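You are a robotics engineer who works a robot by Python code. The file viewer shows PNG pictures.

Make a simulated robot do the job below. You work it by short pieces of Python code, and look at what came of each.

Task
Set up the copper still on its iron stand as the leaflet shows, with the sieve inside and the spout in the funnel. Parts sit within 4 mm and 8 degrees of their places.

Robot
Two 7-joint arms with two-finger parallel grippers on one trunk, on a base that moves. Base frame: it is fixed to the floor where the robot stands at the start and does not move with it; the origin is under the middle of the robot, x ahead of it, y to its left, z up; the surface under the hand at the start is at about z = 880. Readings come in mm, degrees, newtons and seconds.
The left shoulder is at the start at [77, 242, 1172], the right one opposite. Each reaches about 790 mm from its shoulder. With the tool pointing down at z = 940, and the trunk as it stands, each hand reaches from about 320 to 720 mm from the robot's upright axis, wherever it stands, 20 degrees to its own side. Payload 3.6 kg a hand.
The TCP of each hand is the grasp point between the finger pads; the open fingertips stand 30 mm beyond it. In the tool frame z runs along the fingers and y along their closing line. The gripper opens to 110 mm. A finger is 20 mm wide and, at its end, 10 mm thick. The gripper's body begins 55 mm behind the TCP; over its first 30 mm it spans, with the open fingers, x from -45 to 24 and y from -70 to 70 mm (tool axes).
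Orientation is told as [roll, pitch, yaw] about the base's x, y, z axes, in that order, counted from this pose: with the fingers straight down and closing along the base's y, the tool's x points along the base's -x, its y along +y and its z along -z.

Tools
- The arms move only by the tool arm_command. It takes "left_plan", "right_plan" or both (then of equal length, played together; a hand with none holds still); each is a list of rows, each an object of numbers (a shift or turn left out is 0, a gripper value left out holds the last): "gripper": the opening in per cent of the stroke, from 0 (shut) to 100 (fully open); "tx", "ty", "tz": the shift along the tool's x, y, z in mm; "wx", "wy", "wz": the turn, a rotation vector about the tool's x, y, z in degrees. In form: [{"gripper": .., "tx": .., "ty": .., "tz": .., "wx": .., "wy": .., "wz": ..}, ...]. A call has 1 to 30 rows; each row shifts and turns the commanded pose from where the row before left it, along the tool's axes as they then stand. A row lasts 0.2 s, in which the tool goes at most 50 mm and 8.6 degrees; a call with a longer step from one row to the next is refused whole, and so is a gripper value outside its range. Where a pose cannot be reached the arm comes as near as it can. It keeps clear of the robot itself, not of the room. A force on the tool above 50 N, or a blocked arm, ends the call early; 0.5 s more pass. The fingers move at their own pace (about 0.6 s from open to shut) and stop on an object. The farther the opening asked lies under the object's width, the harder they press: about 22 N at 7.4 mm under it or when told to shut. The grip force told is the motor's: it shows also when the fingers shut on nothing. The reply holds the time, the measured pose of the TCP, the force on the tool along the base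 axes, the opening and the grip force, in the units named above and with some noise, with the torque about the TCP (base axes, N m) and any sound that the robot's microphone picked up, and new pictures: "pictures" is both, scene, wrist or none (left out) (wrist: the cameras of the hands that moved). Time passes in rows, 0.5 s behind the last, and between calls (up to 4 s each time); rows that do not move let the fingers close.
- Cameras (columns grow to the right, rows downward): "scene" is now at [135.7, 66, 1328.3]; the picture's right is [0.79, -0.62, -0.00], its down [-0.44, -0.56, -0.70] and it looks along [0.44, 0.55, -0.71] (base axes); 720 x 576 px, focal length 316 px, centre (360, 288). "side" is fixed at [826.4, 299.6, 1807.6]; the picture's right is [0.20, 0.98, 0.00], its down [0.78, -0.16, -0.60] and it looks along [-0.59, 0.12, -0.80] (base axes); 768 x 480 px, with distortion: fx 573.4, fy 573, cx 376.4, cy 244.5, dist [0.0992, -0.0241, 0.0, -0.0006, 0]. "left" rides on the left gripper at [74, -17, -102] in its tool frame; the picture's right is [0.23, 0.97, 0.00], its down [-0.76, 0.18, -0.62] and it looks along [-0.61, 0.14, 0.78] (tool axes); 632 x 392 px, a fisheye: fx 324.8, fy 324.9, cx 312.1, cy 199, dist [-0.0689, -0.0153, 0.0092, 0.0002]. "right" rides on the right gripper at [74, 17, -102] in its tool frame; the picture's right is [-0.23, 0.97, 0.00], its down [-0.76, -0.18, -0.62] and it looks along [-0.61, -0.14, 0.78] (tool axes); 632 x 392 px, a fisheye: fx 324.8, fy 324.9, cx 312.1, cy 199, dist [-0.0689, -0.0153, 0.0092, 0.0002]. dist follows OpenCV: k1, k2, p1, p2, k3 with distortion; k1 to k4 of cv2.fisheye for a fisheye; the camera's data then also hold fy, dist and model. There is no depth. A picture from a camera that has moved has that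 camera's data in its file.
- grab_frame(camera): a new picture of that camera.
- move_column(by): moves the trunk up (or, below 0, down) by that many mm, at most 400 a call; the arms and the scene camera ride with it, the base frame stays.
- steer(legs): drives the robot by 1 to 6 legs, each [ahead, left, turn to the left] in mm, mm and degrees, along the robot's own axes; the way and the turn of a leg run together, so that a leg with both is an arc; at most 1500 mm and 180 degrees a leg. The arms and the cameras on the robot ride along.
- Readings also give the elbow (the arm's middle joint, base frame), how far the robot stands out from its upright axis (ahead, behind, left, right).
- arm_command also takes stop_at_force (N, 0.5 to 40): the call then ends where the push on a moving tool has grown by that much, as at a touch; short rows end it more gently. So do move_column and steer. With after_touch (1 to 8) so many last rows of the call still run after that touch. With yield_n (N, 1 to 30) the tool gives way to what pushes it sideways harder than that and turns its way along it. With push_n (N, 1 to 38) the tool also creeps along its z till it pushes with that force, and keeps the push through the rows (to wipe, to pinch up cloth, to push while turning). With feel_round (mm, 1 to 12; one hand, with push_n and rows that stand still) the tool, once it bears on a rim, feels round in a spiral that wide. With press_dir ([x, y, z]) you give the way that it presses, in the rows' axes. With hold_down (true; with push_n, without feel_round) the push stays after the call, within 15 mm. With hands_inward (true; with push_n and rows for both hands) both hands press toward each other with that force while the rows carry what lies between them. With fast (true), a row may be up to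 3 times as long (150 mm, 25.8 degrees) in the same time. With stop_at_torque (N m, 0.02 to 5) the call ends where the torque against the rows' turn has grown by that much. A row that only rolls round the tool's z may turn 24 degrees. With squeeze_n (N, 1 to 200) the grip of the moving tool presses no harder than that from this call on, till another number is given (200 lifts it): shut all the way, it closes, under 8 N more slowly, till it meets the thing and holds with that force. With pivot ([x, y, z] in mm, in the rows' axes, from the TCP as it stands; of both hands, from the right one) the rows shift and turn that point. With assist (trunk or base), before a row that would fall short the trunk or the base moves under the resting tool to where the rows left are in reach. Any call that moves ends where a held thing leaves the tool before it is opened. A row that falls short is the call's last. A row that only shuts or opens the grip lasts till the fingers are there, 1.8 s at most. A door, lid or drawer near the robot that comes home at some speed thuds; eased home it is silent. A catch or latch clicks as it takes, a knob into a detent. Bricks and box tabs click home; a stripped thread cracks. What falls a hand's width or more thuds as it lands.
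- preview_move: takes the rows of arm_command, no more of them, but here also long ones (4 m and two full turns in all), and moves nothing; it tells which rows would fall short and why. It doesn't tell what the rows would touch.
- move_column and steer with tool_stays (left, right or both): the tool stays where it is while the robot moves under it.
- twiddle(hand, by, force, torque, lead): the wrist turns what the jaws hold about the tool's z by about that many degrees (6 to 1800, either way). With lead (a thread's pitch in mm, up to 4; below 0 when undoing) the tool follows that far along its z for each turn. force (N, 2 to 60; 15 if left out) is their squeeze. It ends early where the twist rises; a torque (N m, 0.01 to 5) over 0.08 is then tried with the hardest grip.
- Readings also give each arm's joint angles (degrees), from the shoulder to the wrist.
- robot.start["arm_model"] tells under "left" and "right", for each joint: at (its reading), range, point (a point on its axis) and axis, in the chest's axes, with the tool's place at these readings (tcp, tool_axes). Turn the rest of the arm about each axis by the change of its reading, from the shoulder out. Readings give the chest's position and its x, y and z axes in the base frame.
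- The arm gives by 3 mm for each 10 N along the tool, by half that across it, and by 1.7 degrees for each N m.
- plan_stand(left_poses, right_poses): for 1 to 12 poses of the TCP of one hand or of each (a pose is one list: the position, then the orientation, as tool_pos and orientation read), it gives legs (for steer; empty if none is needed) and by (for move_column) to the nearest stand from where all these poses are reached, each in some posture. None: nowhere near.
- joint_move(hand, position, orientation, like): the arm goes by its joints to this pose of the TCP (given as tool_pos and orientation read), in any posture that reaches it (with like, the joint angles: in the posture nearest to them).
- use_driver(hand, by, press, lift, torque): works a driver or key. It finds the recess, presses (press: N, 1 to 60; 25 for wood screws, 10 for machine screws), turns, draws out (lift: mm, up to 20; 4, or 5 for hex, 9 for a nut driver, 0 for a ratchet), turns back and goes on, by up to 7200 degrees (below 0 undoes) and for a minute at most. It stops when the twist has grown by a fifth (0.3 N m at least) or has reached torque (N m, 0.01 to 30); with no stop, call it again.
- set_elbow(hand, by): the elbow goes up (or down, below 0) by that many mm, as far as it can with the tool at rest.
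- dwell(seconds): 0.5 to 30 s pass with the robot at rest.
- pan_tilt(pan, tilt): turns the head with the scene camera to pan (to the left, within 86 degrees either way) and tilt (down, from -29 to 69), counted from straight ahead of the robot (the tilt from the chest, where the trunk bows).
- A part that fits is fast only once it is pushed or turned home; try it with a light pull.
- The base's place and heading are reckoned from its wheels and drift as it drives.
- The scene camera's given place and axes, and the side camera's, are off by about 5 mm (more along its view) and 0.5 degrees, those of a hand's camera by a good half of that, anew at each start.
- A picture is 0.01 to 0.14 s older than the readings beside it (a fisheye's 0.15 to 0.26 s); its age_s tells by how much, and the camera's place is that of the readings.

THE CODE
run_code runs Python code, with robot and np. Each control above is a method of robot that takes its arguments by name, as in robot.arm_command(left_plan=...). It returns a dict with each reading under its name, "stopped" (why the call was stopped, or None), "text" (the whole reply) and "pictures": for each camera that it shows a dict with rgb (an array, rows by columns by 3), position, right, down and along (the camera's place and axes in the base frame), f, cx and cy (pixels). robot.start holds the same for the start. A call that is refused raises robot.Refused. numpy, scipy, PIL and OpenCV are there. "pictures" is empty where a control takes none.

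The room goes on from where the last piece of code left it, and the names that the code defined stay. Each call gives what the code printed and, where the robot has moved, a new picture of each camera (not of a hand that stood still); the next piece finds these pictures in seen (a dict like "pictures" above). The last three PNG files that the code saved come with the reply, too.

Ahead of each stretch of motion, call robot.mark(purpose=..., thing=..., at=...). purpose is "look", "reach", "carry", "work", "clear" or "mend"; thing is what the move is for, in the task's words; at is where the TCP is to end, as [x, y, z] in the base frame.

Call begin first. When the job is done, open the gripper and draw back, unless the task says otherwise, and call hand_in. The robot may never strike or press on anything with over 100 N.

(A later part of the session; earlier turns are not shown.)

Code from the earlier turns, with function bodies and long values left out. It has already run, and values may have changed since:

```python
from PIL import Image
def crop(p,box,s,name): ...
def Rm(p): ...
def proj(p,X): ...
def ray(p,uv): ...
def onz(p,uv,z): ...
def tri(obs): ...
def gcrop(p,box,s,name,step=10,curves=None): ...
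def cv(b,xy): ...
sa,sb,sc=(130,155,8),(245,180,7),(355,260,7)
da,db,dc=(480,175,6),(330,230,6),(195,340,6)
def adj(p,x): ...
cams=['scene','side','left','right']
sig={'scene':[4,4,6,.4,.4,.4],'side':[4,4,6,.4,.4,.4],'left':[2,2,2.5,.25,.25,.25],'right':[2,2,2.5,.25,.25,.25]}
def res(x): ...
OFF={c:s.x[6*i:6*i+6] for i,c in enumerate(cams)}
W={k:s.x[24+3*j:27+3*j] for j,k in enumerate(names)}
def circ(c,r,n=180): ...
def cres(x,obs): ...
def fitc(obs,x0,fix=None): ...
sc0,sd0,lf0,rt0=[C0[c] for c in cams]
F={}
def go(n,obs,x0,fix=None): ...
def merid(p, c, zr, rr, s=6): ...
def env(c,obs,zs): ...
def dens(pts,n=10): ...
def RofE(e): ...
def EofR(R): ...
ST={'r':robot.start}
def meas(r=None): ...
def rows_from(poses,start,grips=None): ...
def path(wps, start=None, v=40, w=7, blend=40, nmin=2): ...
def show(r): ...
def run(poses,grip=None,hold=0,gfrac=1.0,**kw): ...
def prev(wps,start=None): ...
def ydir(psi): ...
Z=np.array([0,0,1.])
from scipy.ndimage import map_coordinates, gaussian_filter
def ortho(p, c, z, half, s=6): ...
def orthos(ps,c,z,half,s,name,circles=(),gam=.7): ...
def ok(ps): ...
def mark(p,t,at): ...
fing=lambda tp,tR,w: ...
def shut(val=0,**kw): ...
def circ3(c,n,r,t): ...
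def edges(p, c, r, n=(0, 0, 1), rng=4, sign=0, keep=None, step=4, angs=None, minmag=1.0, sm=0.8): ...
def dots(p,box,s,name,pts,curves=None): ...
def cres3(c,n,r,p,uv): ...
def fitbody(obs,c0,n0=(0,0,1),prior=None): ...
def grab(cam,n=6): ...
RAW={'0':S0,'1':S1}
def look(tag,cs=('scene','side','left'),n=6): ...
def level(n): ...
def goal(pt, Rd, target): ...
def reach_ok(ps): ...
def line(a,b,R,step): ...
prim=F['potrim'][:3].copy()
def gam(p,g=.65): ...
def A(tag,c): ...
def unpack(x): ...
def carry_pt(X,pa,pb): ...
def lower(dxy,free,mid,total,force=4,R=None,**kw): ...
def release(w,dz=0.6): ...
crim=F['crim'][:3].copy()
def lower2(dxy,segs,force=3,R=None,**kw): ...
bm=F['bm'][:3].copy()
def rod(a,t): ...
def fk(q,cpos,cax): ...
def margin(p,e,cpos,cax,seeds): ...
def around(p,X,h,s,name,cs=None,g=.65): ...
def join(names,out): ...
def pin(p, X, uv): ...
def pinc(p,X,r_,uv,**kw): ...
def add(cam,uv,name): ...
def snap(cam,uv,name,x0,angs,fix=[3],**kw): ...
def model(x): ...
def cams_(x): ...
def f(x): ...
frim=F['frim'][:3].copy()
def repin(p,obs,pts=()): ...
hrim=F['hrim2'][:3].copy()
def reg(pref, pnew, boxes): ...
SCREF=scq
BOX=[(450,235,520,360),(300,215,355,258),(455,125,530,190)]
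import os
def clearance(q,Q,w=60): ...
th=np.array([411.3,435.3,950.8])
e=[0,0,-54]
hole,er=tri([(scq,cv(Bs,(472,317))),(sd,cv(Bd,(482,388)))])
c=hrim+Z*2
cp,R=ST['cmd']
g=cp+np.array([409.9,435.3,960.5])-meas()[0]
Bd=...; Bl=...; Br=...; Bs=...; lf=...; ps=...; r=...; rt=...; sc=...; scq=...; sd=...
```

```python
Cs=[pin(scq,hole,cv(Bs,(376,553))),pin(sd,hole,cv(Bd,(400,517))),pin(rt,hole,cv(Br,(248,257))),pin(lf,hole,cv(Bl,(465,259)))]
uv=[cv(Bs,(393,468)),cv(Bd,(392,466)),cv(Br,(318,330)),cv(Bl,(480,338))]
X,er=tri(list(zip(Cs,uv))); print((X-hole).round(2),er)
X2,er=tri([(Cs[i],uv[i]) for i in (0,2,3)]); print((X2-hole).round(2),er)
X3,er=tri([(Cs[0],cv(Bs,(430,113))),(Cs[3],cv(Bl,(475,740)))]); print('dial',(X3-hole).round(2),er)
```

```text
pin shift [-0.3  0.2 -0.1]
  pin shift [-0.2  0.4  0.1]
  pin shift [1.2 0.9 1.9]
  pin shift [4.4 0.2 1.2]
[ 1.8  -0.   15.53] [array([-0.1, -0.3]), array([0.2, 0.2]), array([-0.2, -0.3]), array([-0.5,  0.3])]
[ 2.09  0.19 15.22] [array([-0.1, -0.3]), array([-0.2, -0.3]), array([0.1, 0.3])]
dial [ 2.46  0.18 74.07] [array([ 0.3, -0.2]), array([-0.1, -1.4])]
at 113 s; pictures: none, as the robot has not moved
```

```python
r=lower2([-2.1,-0.1],[(8,4.1),(12,4),(20,2.7),(55,5),(67,1.7)],3)
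sc,sd,lf,rt=look('thin',('scene','side','left','right'),5)
around(sc,hole+Z*5,38,10,'t0.png'); around(rt,hole+Z*5,38,10,'t1.png'); join(['t0.png','t1.png'],'a.png')
for n_ in ('t0.png','t1.png'): os.remove(n_)
```

```text
t 118.2 stop stopped in row 22 (left hand): the force on the tool changed by as much as was asked; the commanded pose now lies on the row's line, as far along as the tool got | pos [463.7, 307.6, 1185.2] [0.1, 0.1, -54.1] | F [0.4, 0.1, -0.3] M [0.01, 0.0, -0.01] | grip 36.5 13.4 | q [-39.6, 116.5, 45.9, 107.8, 138.9, -100.9, 20.5] elbow [233.5, 482.0, 1401.2]
    {"left joints allow a turn about the tool's z of": [200.0, -180.0], 'stopped in row 22 (left hand)': "the force on the tool changed by as much as was asked; the commanded pose now lies on the row's line, as far along as the tool got"}
    aim [ 463.7  307.8 1180.7] [  0.   0. -54.]
sank 62.2
t0.png (360, 178, 10)
t1.png (558, 76, 10)
at 118 s; pictures: scene, left, side, a.png
```

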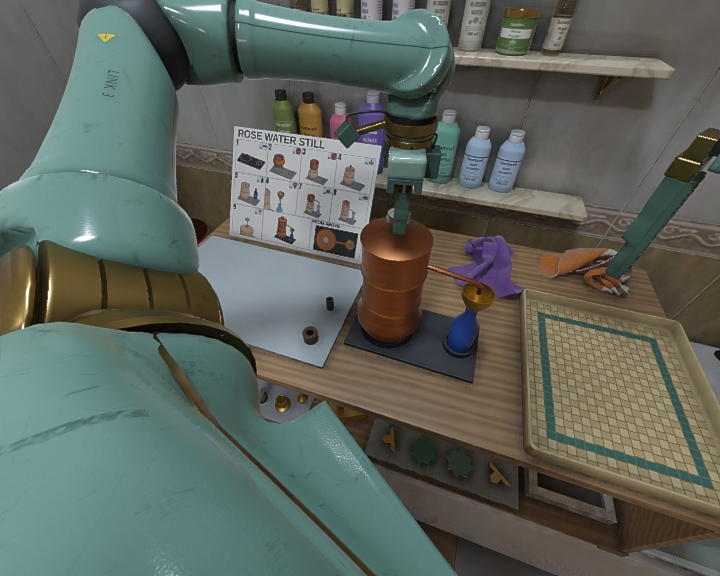

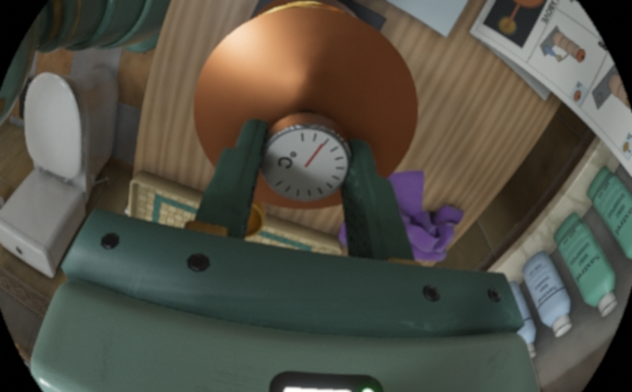

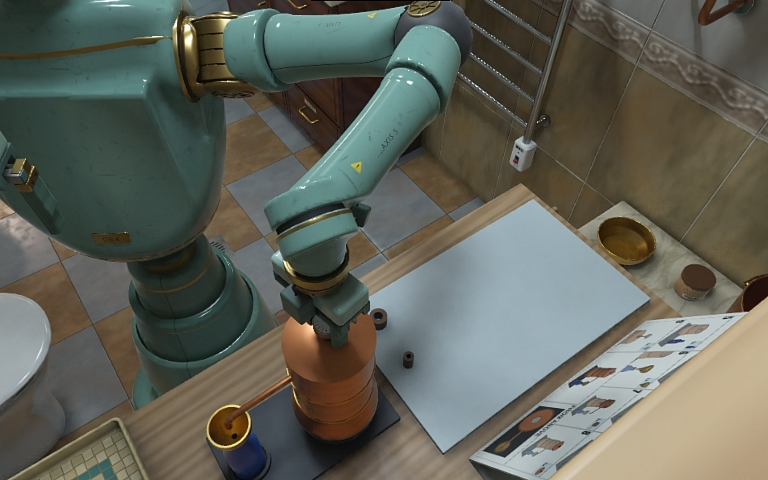

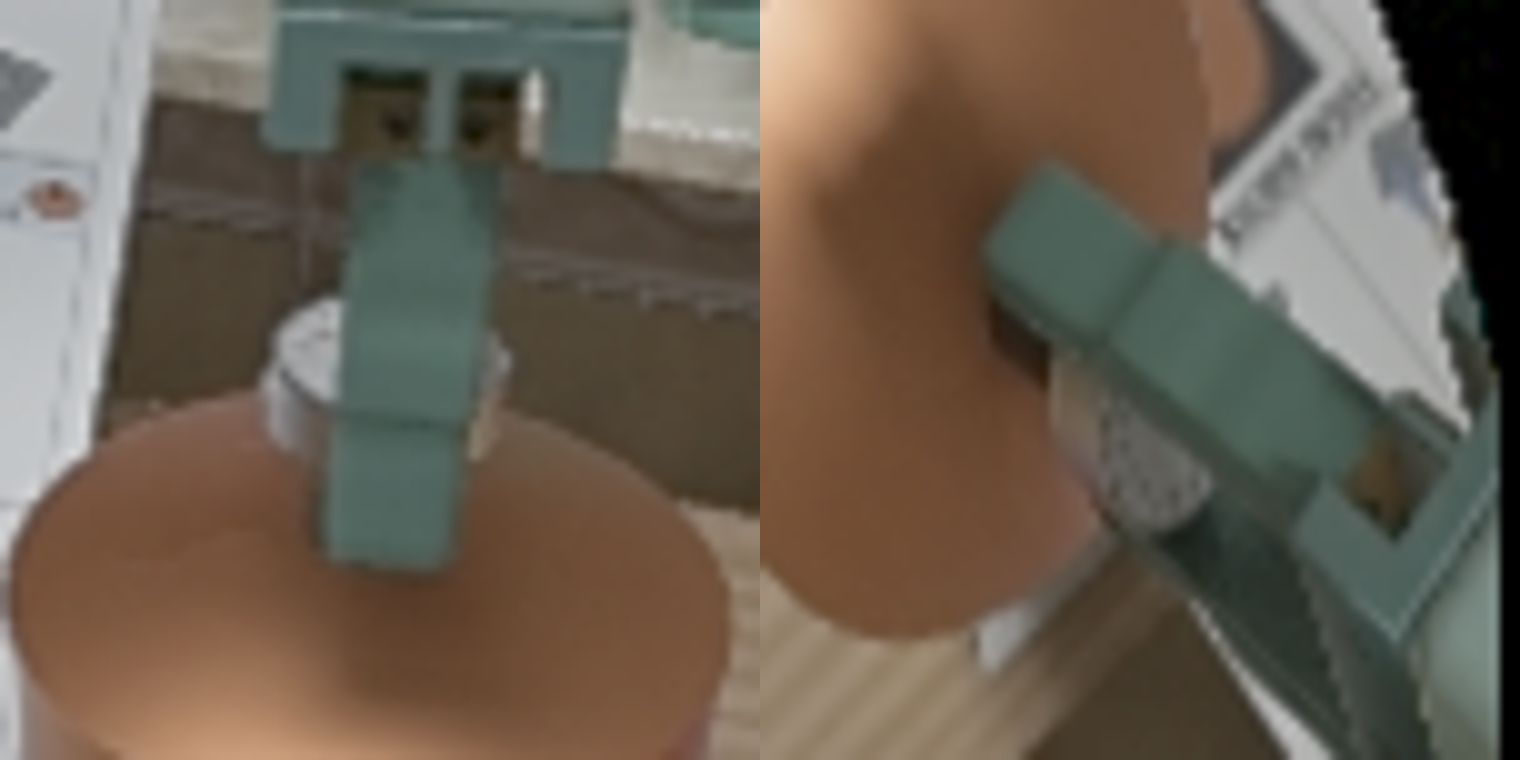

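```python
cp,R=ST['cmd']; end=np.array([345,480,1260.]); mark('clear','thermometer',end)
r=run([(cp-Z*.4,R)]*3,grip=[60,60,60],squeeze_n=200)
ST['cmd']=(meas()[0],R); cp=ST['cmd'][0]
ps=path([(cp+Z*65,R),(end,R)],v=42,blend=30); ok(ps)
if r['left_grip_width']>54:
    r=run(ps,grip=[None]*3+[110],hold=1)
    sc,sd,lf,rt=look('final',('scene','side','left','right'),8)
    scq=reg(SCREF,sc,[(450,235,520,360),(455,125,530,190)])
    c=hole+Z*12
    go('dial_f',[(scq,edges(scq,c,18,rng=1.5,step=12,sign=-1)),(sd,edges(sd,c,18,rng=1.5,step=12,sign=-1))],[*c,18])
    c=F['lid2'][:3]; go('lid_f',[(scq,edges(scq,c,62,rng=1.5,angs=[(75,135),(-60,0)])),(sd,edges(sd,c,62,rng=1.5))],[*c,62])
    go('fun_f',[(sd,edges(sd,frim,25,rng=1.5,sign=1,step=10,angs=[(160,450)]))],[*frim,25],fix=[2])
    print('ring1',F['ring1b'][:3].round(1),'pot',prim.round(1),'col',crim.round(1),'head',hrim.round(1),'ring2',F['ring2b'][:3].round(1),'bottle',bm.round(1))
    around(scq,crim+[20,-45,-10],88,6,'a.png'); around(sd,crim+[20,-45,0],100,5,'b.png'); gcrop(gam(rt),(400,0,632,200),5,'c.png',0)
```

```text
t 119.2 stop None | pos [462.9, 306.9, 1183.9] [0.1, 0.1, -54.1] | F [-0.6, 0.3, 0.0] M [-0.02, 0.0, 0.0] | grip 59.4 0.0 | q [-39.6, 116.3, 45.8, 107.9, 138.7, -100.8, 20.5] elbow [235.7, 485.2, 1398.7]
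    {'left_mean force': [0.53, 0.29, 0.32], 'right_mean force': [0.2, 0.07, -0.14], "left joints allow a turn about the tool's z of": [200.0, -180.0]}
    aim [ 463.7  307.8 1185.1] [  0.   0. -54.]
t 122.2 stop None | pos [345.2, 479.3, 1260.4] [0.1, 0.2, -54.1] | F [0.1, -0.2, 0.2] M [0.0, 0.0, -0.02] | grip 109.5 0.1 | q [55.3, 106.7, -31.6, 109.4, 157.1, -134.5, 14.4] elbow [77.0, 542.3, 1365.7]
    {"left joints allow a turn about the tool's z of": [200.0, -210.0]}
    aim [ 345.  480. 1260.] [  0.   0. -54.]
reg [-0.05  0.07]
dial_f [ 465.9  306.7 1176.5   18.2] 0.33
lid_f [ 465.7  306.2 1131.3   61.9] 0.31
fun_f [ 524.6  160.9 1053.8   25.1] 0.13
ring1 [462.  303.3 902.2] pot [463.2 303.8 987. ] col [ 465.3  303.7 1058.8] head [ 465.3  304.8 1127. ] ring2 [523.5 161.  902.2] bottle [ 524.7  160.8 1014.3]
a.png (330, 190, 6)
b.png (199, 281, 5)
at 122 s; pictures: scene, left, side, a.png, b.png, c.png
```

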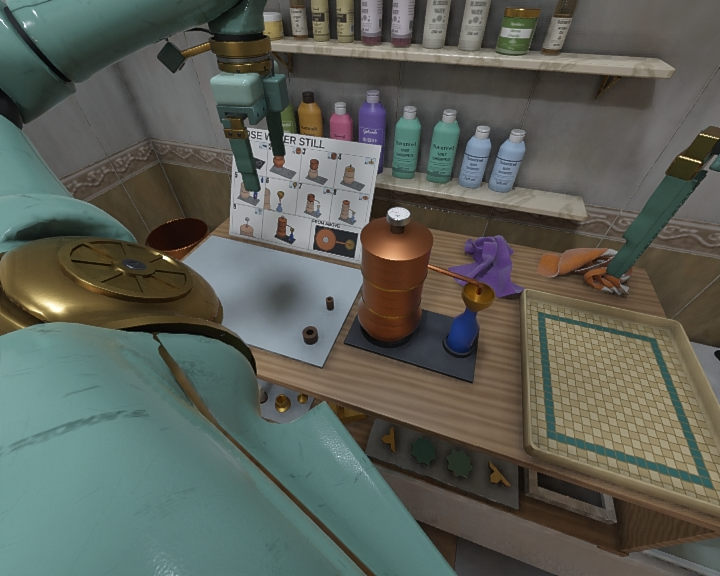

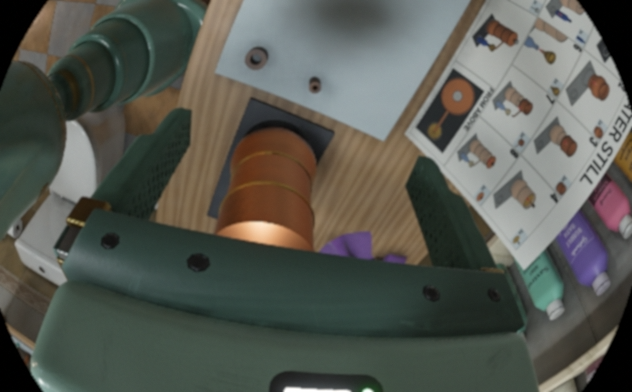

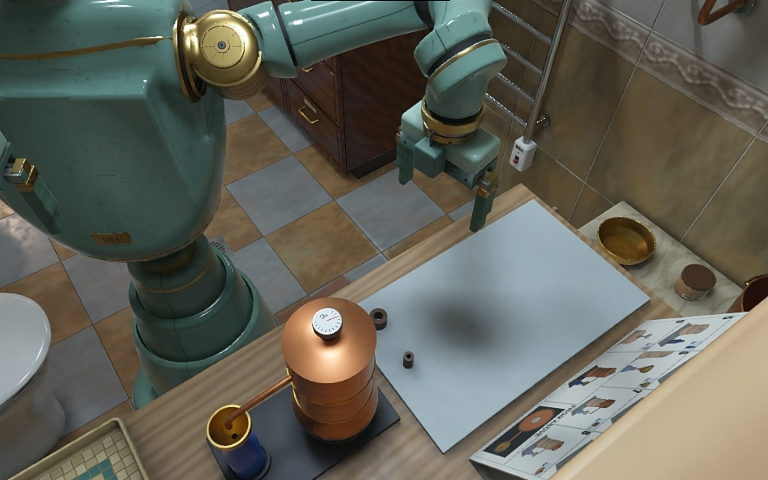

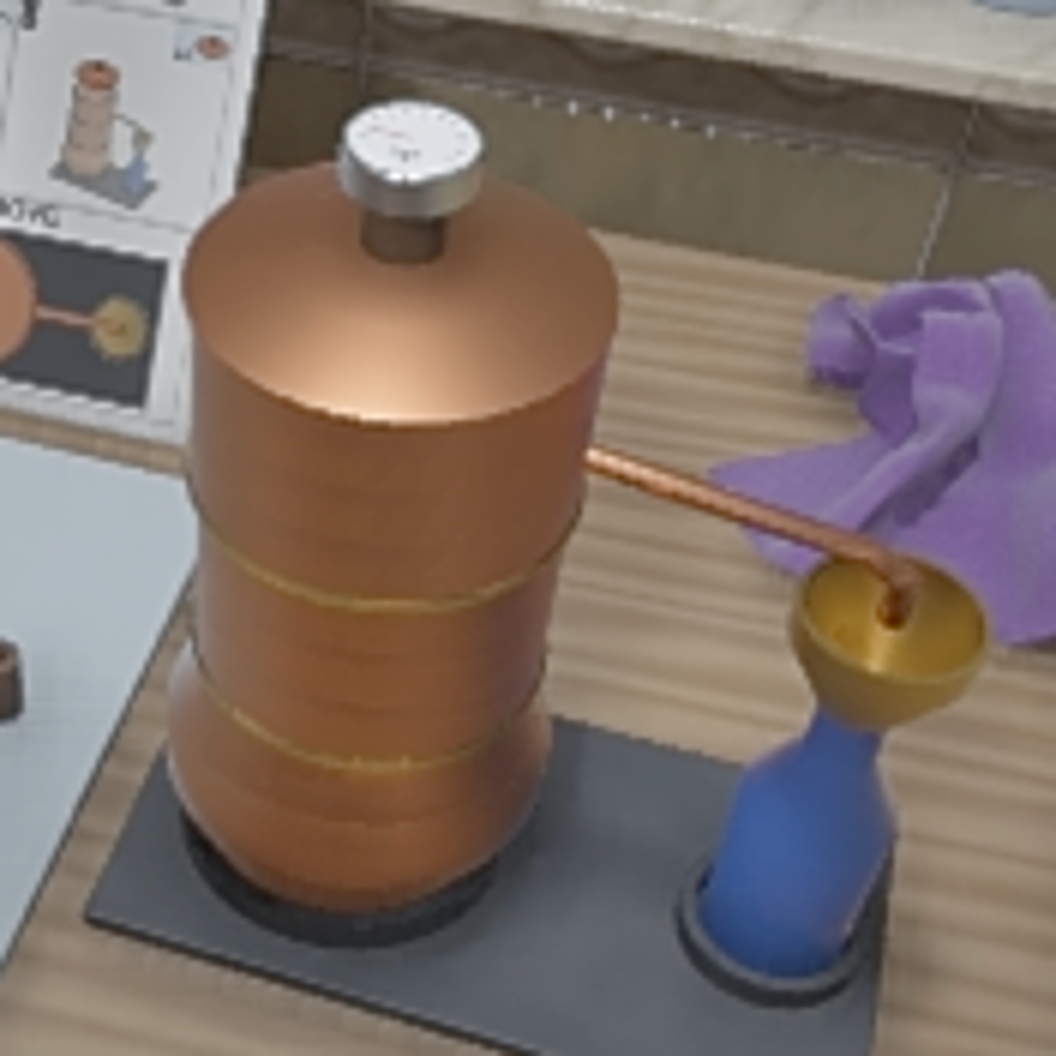

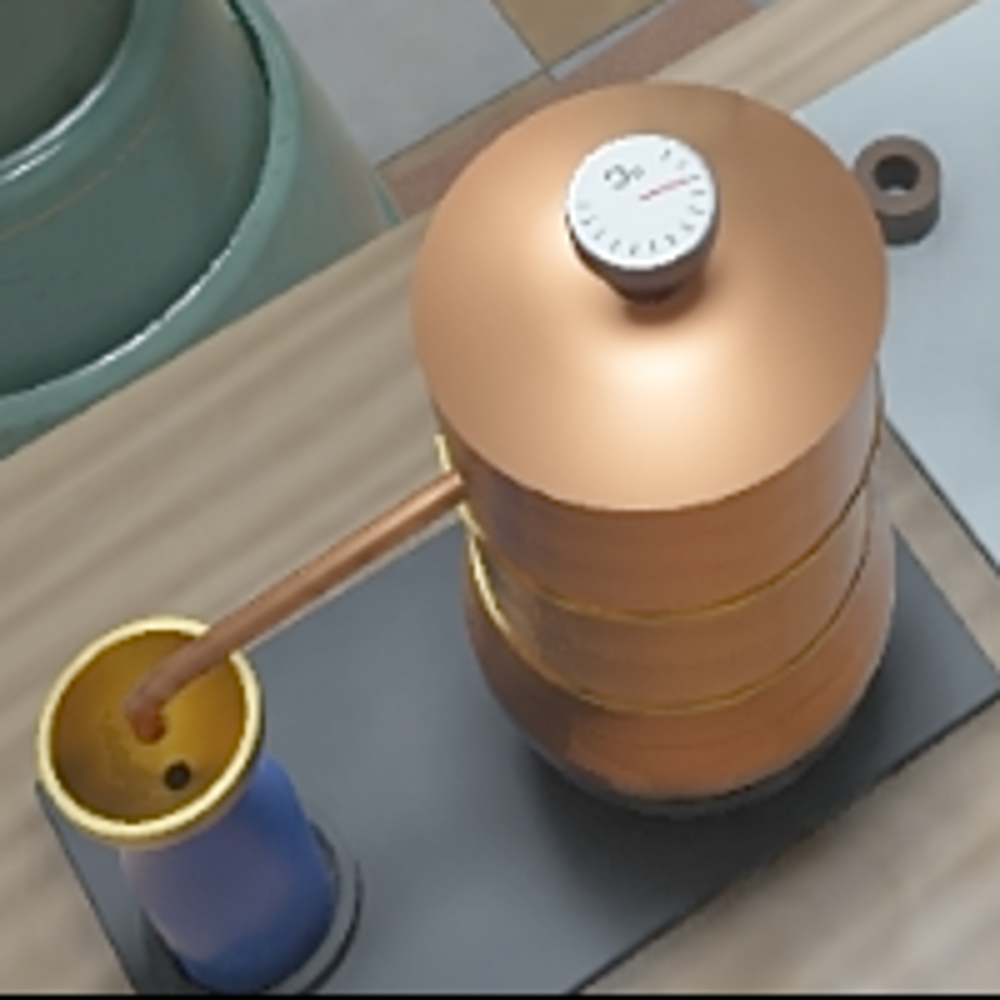

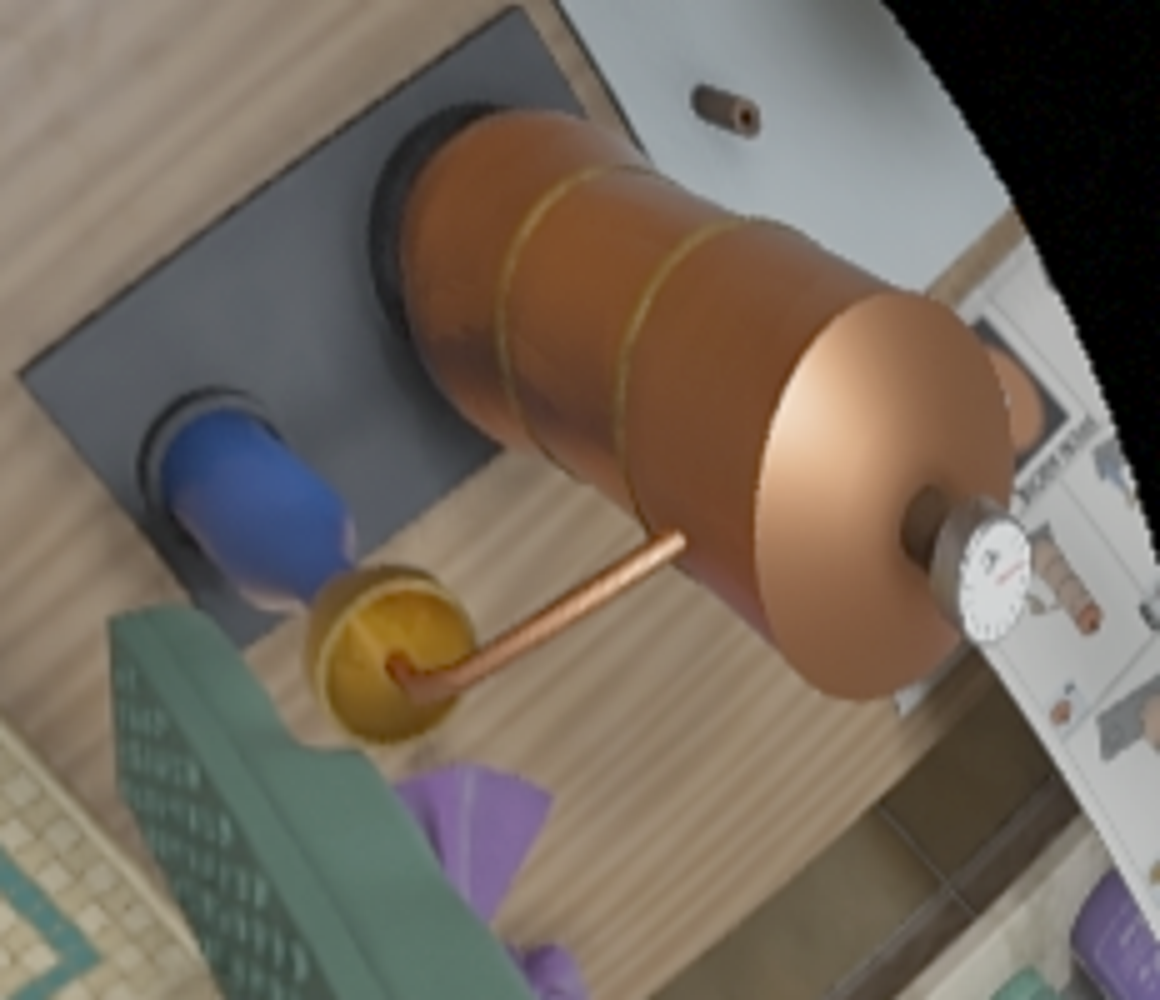

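```python
def ledges(p,a,b,rng,n=14,minmag=4,keep=None):
    t=np.linspace(.06,.94,n); X=a+np.outer(t,b-a); q=proj(p,X); tq=proj(p,X+(b-a)*.001)-q; tq/=np.linalg.norm(tq,axis=1)[:,None]; nq=np.c_[tq[:,1],-tq[:,0]]
    im=gaussian_filter(p['rgb'].astype(float),(.8,.8,0)); s=np.arange(-rng,rng+.01,.1); out=[]; H,Wd=im.shape[:2]
    for X_,a_,b_,tt in zip(X,q,nq,tq):
        if not(6<a_[0]<Wd-6 and 6<a_[1]<H-6) or (X_-p['position'])@p['along']<20: continue
        if p.get('model')=='fisheye' and (a_[1]>205+(a_[0]-90)*.15*(1 if p['cam']=='left' else 0) or np.hypot(a_[0]-312,a_[1]-199)>300): continue
        v=0
        for k in (-2,-1,0,1,2):
            xy=a_+np.outer(s,b_)+k*tt
            v=v+np.stack([map_coordinates(im[...,ch],[xy[:,1]+.5*b_[1],xy[:,0]+.5*b_[0]],order=1)-map_coordinates(im[...,ch],[xy[:,1]-.5*b_[1],xy[:,0]-.5*b_[0]],order=1) for ch in range(3)],1)/5
        m=np.linalg.norm(v,axis=1); i=m.argmax()
        if 1<i<len(s)-2 and m[i]>minmag:
            e_=a_+s[i]*b_; c1,c2=[im[int(round((e_+k*b_)[1])) if 0<=(e_+k*b_)[1]<H-1 else 0,int(round((e_+k*b_)[0])) if 0<=(e_+k*b_)[0]<Wd-1 else 0] for k in (-4.5,4.5)]
            blue=lambda c:c[2]>c[0]+2 and c[2]>=c[1]-1; wood=lambda c:c[0]>c[2]+12 and c[1]>.68*c[0]
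            if (blue(c1) and wood(c2)) or (blue(c2) and wood(c1)): out.append(e_)
    return np.array(out)
M3=onz(sd0,cv(da,(1024,742)),887.6)[0]; M4=onz(sc0,cv(sa,(48,798)),887.6)[0]; print(M3,M4)
def rectpar(c):
    c=np.array(c); u=(c[1]-c[0]+c[2]-c[3])/2; v=(c[3]-c[0]+c[2]-c[1])/2
    a=np.arctan2(u[1],u[0]); return np.r_[c.mean(0),np.degrees(a),np.linalg.norm(u[:2]),v[:2]@[-np.sin(a),np.cos(a)]]
def rect(x):
    a=np.radians(x[3]); u=np.array([np.cos(a),np.sin(a),0])*x[4]/2; v=np.array([-np.sin(a),np.cos(a),0])*x[5]/2
    return [x[:3]-u-v,x[:3]+u-v,x[:3]+u+v,x[:3]-u+v]
G={'mat':rectpar([W['M1'],W['M2'],M3,M4]),'stand':rectpar([W['A'],W['B'],W['C'],W['D']]),
 'ring1':F['ring1b'],'ring2':F['ring2b'],'lid0':F['lid'],'sieve0':F['sv_all'],'dial0':F['dial'],'mouth1':F['bm'],'frim':F['frim'],
 'pot':F['potrim'],'col':F['crim'],'head':F['hrim2'],'lid1':F['lid2'],'lid':F['lid_f'],'dial':F['dial_f']}
G={k:np.array(v,float) for k,v in G.items()}; print(G['mat'].round(1),G['stand'].round(1))
ALL=None
SPEC={('0','scene'):{'ring1':(1,[(-30,110)]),'ring2':(1,[(-50,80)]),'lid0':(0,[(0,250)]),'sieve0':(0,ALL),'dial0':(-1,ALL)},
('0','side'):{'ring1':(1,[(110,280)]),'ring2':(1,[(135,290)]),'lid0':(0,ALL),'sieve0':(0,ALL),'dial0':(-1,ALL)},
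('0','right'):{'ring1':(1,[(-10,120)]),'dial0':(-1,ALL)},
('0','left'):{'lid0':(0,ALL),'sieve0':(0,ALL),'dial0':(-1,ALL)},
('colpre2','left'):{'lid0':(0,ALL),'sieve0':(0,[(60,300)])},('colpre2','scene'):{'pot':(1,[(160,330)]),'lid0':(0,[(0,250)])},('colpre2','side'):{'pot':(1,[(65,295)])},
('sievehover','left'):{'dial0':(-1,ALL)},('sievepre','side'):{'col':(1,ALL)},('sievepre','scene'):{'col':(1,[(10,75),(135,185),(250,330)]),'lid0':(0,[(0,250)])},
('funpre','left'):{'lid0':(0,[(-20,290)])},('funpre','side'):{'mouth1':(1,ALL)},('funpre','scene'):{'mouth1':(1,ALL)},
('turned','scene'):{'mouth1':(1,ALL),'col':(1,[(10,75),(135,185),(250,330)]),'lid0':(0,ALL)},
('headpre','scene'):{'col':(1,[(10,75),(135,185),(250,330)]),'lid0':(0,ALL)},('headpre','side'):{'frim':(1,ALL)},
('lidpre','side'):{'head':(1,ALL)},('lidpre','scene'):{'head':(1,[(-20,60),(135,185)])},
('thpre','side'):{'lid1':(0,[(100,280)])},('thpre','scene'):{'lid1':(0,[(65,135),(-60,0)])},('thpre','left'):{'dial0':(-1,ALL)},
('thhover','left'):{'lid1':(0,[(-5,100),(170,255)])},('thhover','right'):{'lid1':(0,[(-30,30),(95,140)])},
('final','side'):{'lid':(0,[(100,280)]),'dial':(-1,ALL)},('final','scene'):{'lid':(0,[(75,135),(-60,0)]),'dial':(-1,ALL)},('final','right'):{'lid':(0,[(-30,30),(95,140)]),'dial':(-1,[(140,340)])},('final','left'):{}}
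del SPEC[('turned','scene')]
order=list(RAW); after=lambda tag: order.index(tag)>=order.index('turned') and tag!='bottle_ref'
pics=list(SPEC); idx={}; x0=[]; sg=[]
def reg_(k,v,s_): idx[k]=slice(len(x0),len(x0)+len(v)); x0.extend(v); sg.extend(s_)
for c in cams: reg_(c,OFF[c],sig[c])
reg_('odo',[0,0,0],[2,2,.3])
for k in pics:
    if k[1]!='side': reg_(k,[0]*6,[1.2]*3+[.12]*3)
for k,v in G.items(): reg_(k,v,[30]*len(v))
x0=np.array(x0,float); sg=np.array(sg,float); mu=x0.copy()
for c in cams: mu[idx[c]]=0
def camx(x,k):
    p=adj(RAW[k[0]][k[1]],x[idx[k[1]]]+(x[idx[k]] if k in idx else 0)); p['cam']=k[1]
    if k[1]!='side' and after(k[0]):
        o=x[idx['odo']]; Rz=rod(Z,np.radians(o[2])); p['position']=Rz@p['position']+[o[0],o[1],0]
        for a in ('right','down','along'): p[a]=Rz@p[a]
    return p
def collect(x,wide):
    E={}
    for k in pics:
        p=camx(x,k); rng=(3.5 if k[1]=='left' else 2.2) if wide else (2 if k[1]=='left' else 1.3); L=[]
        if k[1]!='side' or k[0] in ('0','final'):
            for nm in ('mat','stand'):
                c=rect(x[idx[nm]])
                for i in range(4):
                    mid=(c[i]+c[(i+1)%4])/2; out=mid-np.mean(c,0)
                    if nm=='stand' and (p['position']-mid)[:2]@out[:2]>0: continue
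                    e_=ledges(p,c[i],c[(i+1)%4],rng)
                    if len(e_): L.append((nm,i,e_))
        for nm,(sn,an) in SPEC[k].items():
            g_=x[idx[nm]]; e_=edges(p,g_,g_[3],sign=sn,angs=an,rng=min(rng,2.5 if k[1]=='left' else 1.5),step=8 if g_[3]>30 else 15)
            if len(e_): L.append((nm,None,e_))
        E[k]=L
    return E
def resk(x,k,L):
    p=camx(x,k); out=[]
    for nm,i,uv in L:
        g_=x[idx[nm]]
        if i is None: out.append(cres3(g_[:3],Z,g_[3],p,uv))
        else:
            c=rect(g_); n=np.cross(c[i]-p['position'],c[(i+1)%4]-p['position']); out.append(ray(p,uv)@n/np.linalg.norm(n)*p['f'])
    return np.concatenate(out)/(.5 if k[1]=='left' else .35) if out else np.zeros(0)
from scipy.sparse import lil_matrix
x=x0.copy()
for it in range(3):
    E=collect(x,it==0)
    for gn in range(5):
        Hh=np.diag(1/sg**2); gg=(x-mu)/sg**2; allr=[]
        for k in pics:
            r0=resk(x,k,E[k]); allr.append(r0)
            if not len(r0): continue
            cols=sorted({j for key in [k[1],'odo']+([k] if k in idx else [])+[l[0] for l in E[k]] for j in range(len(x))[idx[key]]})
            J=np.stack([(resk(x+np.eye(len(x))[j]*1e-2,k,E[k])-r0)/1e-2 for j in cols],1); w_=1/(1+(r0/1.5)**2)
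            Hh[np.ix_(cols,cols)]+=J.T@(J*w_[:,None]); gg[cols]+=J.T@(w_*r0)
        x=x-np.linalg.solve(Hh,gg)
    allr=np.concatenate(allr); print(it,len(allr),np.median(abs(allr)).round(2))
Cv=np.linalg.inv(Hh)
for k in cams+['odo']: print(k,x[idx[k]].round(2))
r1=idx['ring1'].start
for k in G:
    j=idx[k].start; sdv=[np.sqrt(Cv[j+a,j+a]+Cv[r1+a,r1+a]-2*Cv[j+a,r1+a]) for a in (0,1)]
    print(k,x[idx[k]].round(1),(x[idx[k]][:2]-x[idx['ring1']][:2]).round(1),np.round(sdv,2))
XB=x.copy()
```

```text
[365.94619891 900.30084078 887.6       ] [ 93.07555896 779.3557431  887.6       ]
[329.9 617.  887.6  24.1 298.3 488.7] [ 485.8  248.2  891.1   23.3  146.2 -268.2]
0 1894 0.31
1 1947 0.3
2 1958 0.29
scene [-2.19  2.1   2.85 -0.23  0.79  0.28]
side [-0.94 -0.1   5.87  0.12 -0.12 -0.41]
left [ 2.21  2.21  0.18 -0.03  0.27  0.03]
right [ 0.92 -1.99 -2.17  0.07 -0.04 -0.02]
odo [ 0.69  0.14 -0.06]
mat [328.7 618.6 889.5  24.2 298.9 488.5] [-132.   313.2] [0.75 0.82]
stand [ 485.4  250.7  890.7   23.4  149.7 -270. ] [ 24.6 -54.8] [0.26 0.25]
ring1 [460.7 305.5 903.   54.2] [0. 0.] [0. 0.]
ring2 [522.5 163.6 900.9  27.2] [  61.8 -141.9] [0.49 0.48]
lid0 [301.9 508.1 899.3  61.9] [-158.8  202.6] [0.6  0.61]
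sieve0 [242.5 622.9 891.9  53.7] [-218.3  317.4] [0.85 0.89]
dial0 [410.8 436.3 951.4  17.2] [-49.9 130.9] [0.38 0.4 ]
mouth1 [ 523.3  163.1 1013.9    7.5] [  62.6 -142.4] [0.43 0.43]
frim [ 523.6  163.  1053.9   25. ] [  62.9 -142.5] [10.99  5.02]
pot [461.7 305.8 986.9  52.5] [1.  0.4] [0.3  0.25]
col [ 464.1  305.7 1058.9   55.2] [3.3 0.2] [0.29 0.28]
head [ 463.7  306.5 1125.8   57.4] [2.9 1. ] [0.36 0.33]
lid1 [ 464.   307.  1130.5   61.8] [3.3 1.6] [0.35 0.32]
lid [ 464.2  307.6 1130.9   61.7] [3.4 2.2] [0.37 0.34]
dial [ 464.7  308.2 1175.8   18.1] [3.9 2.8] [0.4  0.38]
at 122 s; pictures: none, as the robot has not moved
```

```python
def camB(tag,c): return camx(XB,(tag,c))
c=np.array([464,305.7,1065.]); ps_,pc_=camB('headpre','side'),camB('headpre','scene')
orthos([ps_,pc_,camB('funpre','scene')],c,1065,20,12,'a.png',[(c,8.6),(c,0.01)])
Bq=around(ps_,np.array([464,305.7,1010.]),45,10,'b.png',[circ([464.1,305.7,992],54),circ([464.1,305.7,992],2.3),circ(c,8.6),circ(XB[idx['col']],55.2)])
print('leaflet top right',tri([(sc0,np.array((429.5,92.5))),(A('final','scene'),np.array((379.,144.)))]))
print('shelf corner',tri([(A('turned','scene'),np.array((606.,176.))),(A('final','scene'),np.array((586.,218.)))]))
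print(ST['r']['chest position'],fk(ST['r']['left_joint angles'],np.array(ST['r']['chest position']),ST['r']['chest axes']))
```

```text
b.png (287, 331, 10)
leaflet top right (array([ 730.43335567,  570.50784217, 1137.7351383 ]), [array([-1.5,  0. ]), array([ 1.3, -0. ])])
shelf corner (array([1022.0798739 ,  106.04918694,  993.17245753]), [array([0.1, 0. ]), array([-0.1, -0. ])])
[23.5, -2.6, 1298.3] (array([ 344.03060986,  480.49484836, 1260.80179495]), array([[-5.87788799e-01,  8.08968889e-01,  6.21951121e-04],
       [ 8.08988738e-01,  5.87715464e-01,  4.05355928e-03],
       [ 2.95750909e-03,  2.92588972e-03, -9.99991721e-01]]), array([  74.67056418,  540.1840993 , 1363.2891119 ]))
at 122 s; pictures: a.png, b.png
```

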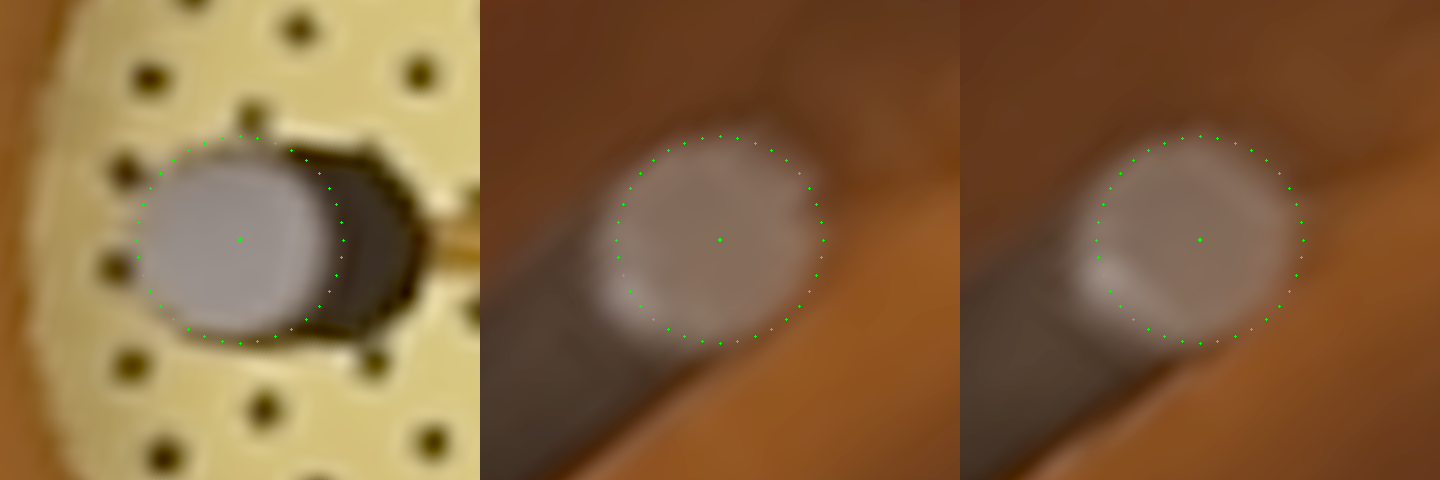

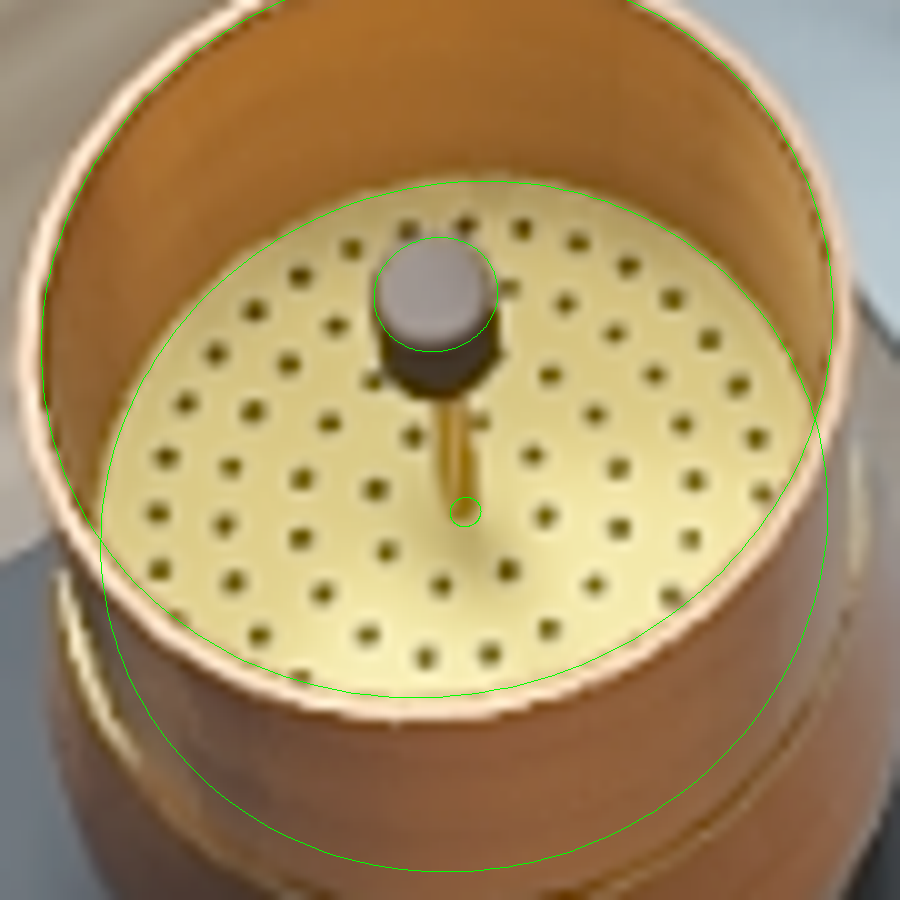

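```python
ST['cmd']=(meas()[0],R); g=np.array([463.3,307.3,1185.])
ps=path([(g+Z*62,R),(g,R)],v=36,blend=22); ok(ps)
for q_,Q in ps: print(q_.round(),end=' ')
mark('mend','lid and thermometer',g+[-2.6,-2.0,0])
r=run(ps,grip=[80]*(len(ps)-2)+[64,54])
d=g-meas()[0]; print(d)
assert np.linalg.norm(d)<4 and not r['stopped']
cp=ST['cmd'][0]
r=run([(cp+np.r_[d[:2]*.7,0],R)],grip=[46]); r=shut(0,squeeze_n=10)
def state(tag):
    sc,sd=look(tag,('scene','side'),6); out=[]
    for nm,z_,an in [('lid',F['lid_f'],[(-100,-78),(72,100)]),]:
        c=z_.copy()
        for it in range(2):
            e_=edges(sd,c,c[3],rng=2.5,angs=[(-135,-85),(-50,55),(85,105)]); c,er=fitc([(sd,e_)],c,fix=[2,3])
        print(nm,c.round(1),round(er,2))
    dots(gam(sd),(267,277,387,397),8,'a.png',[e_]); return c
sdf=A('final','side'); print('before',fitc([(sdf,edges(sdf,F['lid_f'],F['lid_f'][3],rng=2.5,angs=[(-135,-85),(-50,55),(85,105)]))],F['lid_f'],fix=[2,3]))
c=state('regrip')
```

```text
[ 352.  470. 1260.] [ 364.  451. 1258.] [ 384.  423. 1256.] [ 403.  395. 1254.] [ 422.  367. 1252.] [ 442.  339. 1249.] [ 460.  312. 1242.] [ 463.  307. 1214.] [ 463.  307. 1195.] [ 463.  307. 1185.] t 124.6 stop None | pos [462.5, 307.8, 1185.0] [-0.2, 0.0, -54.1] | F [0.1, -0.3, 0.2] M [0.0, 0.0, 0.03] | grip 53.6 0.0 | q [-29.8, 122.3, 31.2, 107.6, 140.8, -90.8, 13.1] elbow [230.5, 467.7, 1431.8]
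    {"left joints allow a turn about the tool's z of": [200.0, -180.0]}
    aim [ 463.3  307.3 1185. ] [  0.   0. -54.]
[ 0.8 -0.5  0. ]
t 125.1 stop None | pos [464.0, 308.3, 1185.5] [0.2, 0.0, -54.2] | F [-0.7, -0.1, -0.5] M [-0.01, 0.01, -0.02] | grip 45.6 0.2 | q [-29.7, 122.5, 31.2, 107.7, 140.6, -90.8, 13.2] elbow [230.2, 468.9, 1435.7]
    {"left joints allow a turn about the tool's z of": [200.0, -180.0]}
    aim [ 463.9  307.  1185. ] [  0.   0. -54.]
t 126.3 stop None | pos [464.4, 308.4, 1185.6] [0.0, 0.0, -54.1] | F [-0.9, -1.3, 0.9] M [-0.03, -0.02, 0.02] | grip 36.8 8.2 | q [-29.7, 122.5, 31.1, 107.5, 140.8, -90.8, 13.0] elbow [230.2, 468.9, 1435.7]
    {'left_mean force': [-0.27, -0.58, 0.15], 'right_mean force': [-0.19, 0.12, -0.02], "left joints allow a turn about the tool's z of": [200.0, -180.0]}
before (array([ 465.60256565,  306.15880272, 1131.3324645 ,   61.85550424]), np.float64(0.17541785103517862))
lid [ 466.2  306.3 1131.3   61.9] 0.26
at 126 s; pictures: scene, left, side, a.png
```

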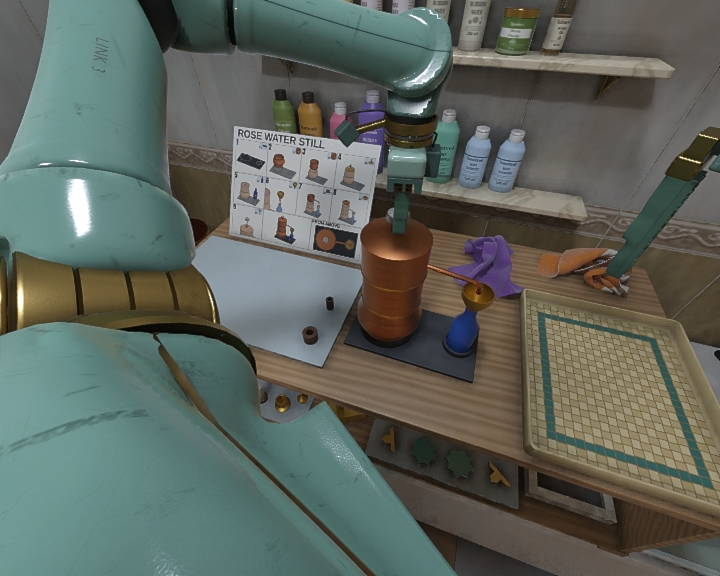

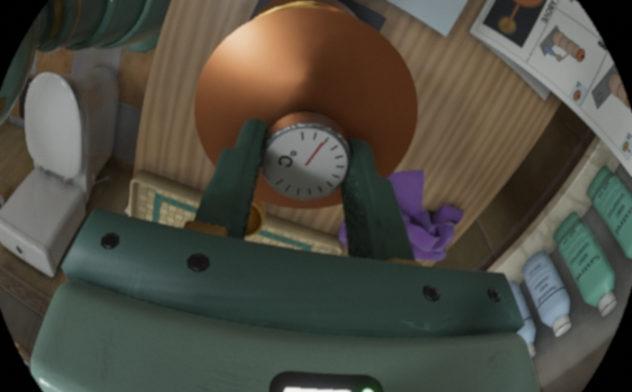

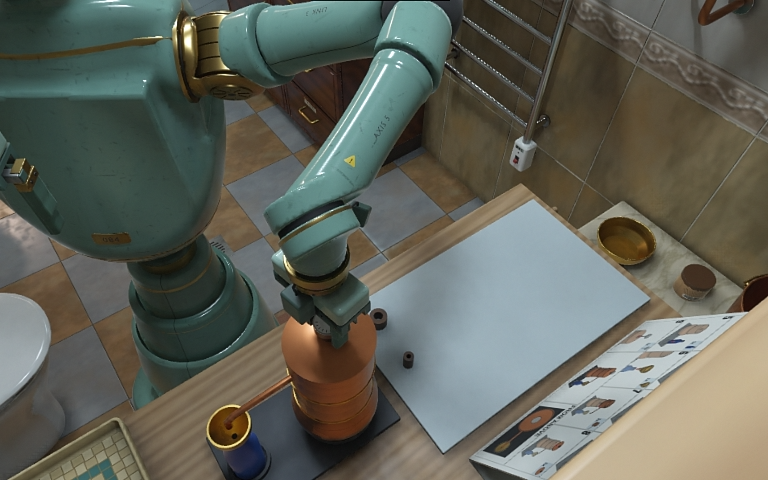

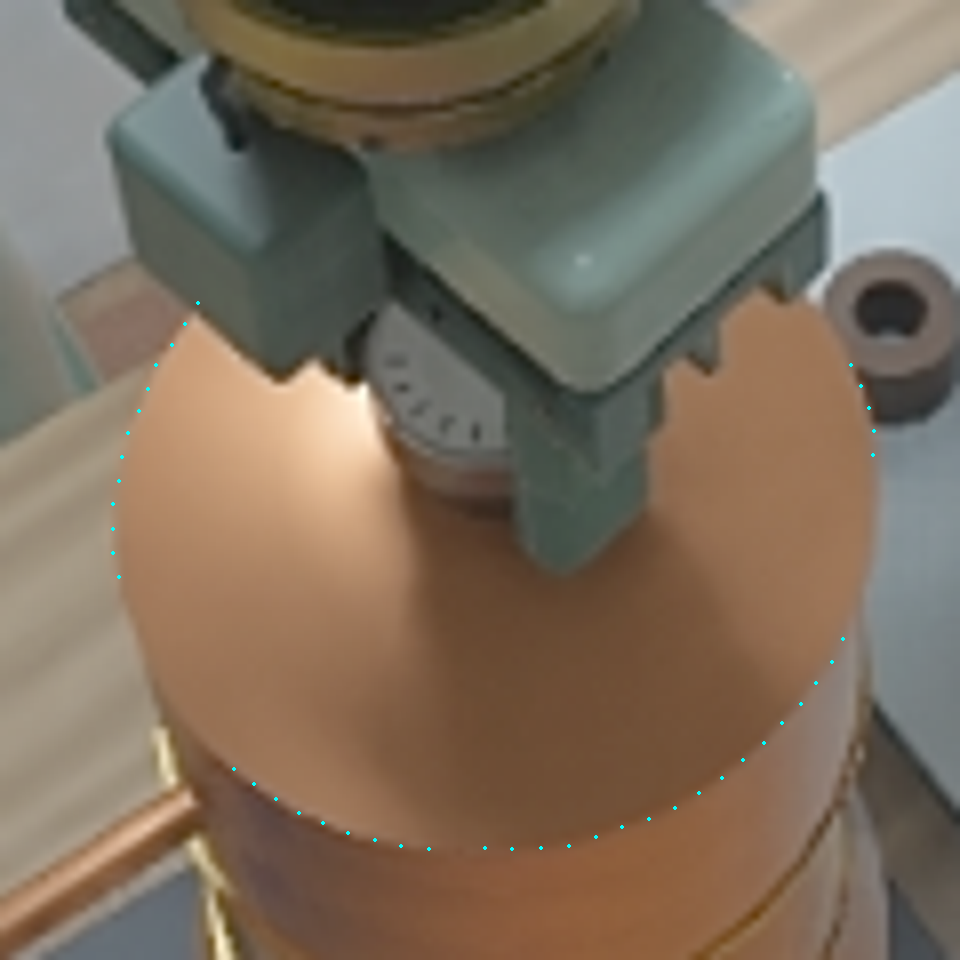

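```python
cp=ST['cmd'][0]
r=run(line(cp,cp+np.array([-3.1,-2.8,0]),R,0.85),hold=1,stop_at_force=4)
c=state('slid')
```

```text
t 127.7 stop stopped in row 4 (left hand): the force on the tool changed by as much as was asked; the commanded pose now lies on the row's line, as far along as the tool got | pos [463.4, 308.2, 1185.4] [0.1, 0.1, -54.1] | F [0.0, 0.7, 2.0] M [0.02, -0.02, 0.0] | grip 36.7 8.5 | q [-29.6, 122.5, 31.0, 107.8, 140.7, -90.8, 13.3] elbow [231.5, 470.7, 1432.7]
    {"left joints allow a turn about the tool's z of": [200.0, -180.0], 'stopped in row 4 (left hand)': "the force on the tool changed by as much as was asked; the commanded pose now lies on the row's line, as far along as the tool got"}
    aim [ 460.8  304.2 1185. ] [  0.   0. -54.]
lid [ 465.3  306.1 1131.3   61.9] 0.31
at 128 s; pictures: scene, side, a.png
```

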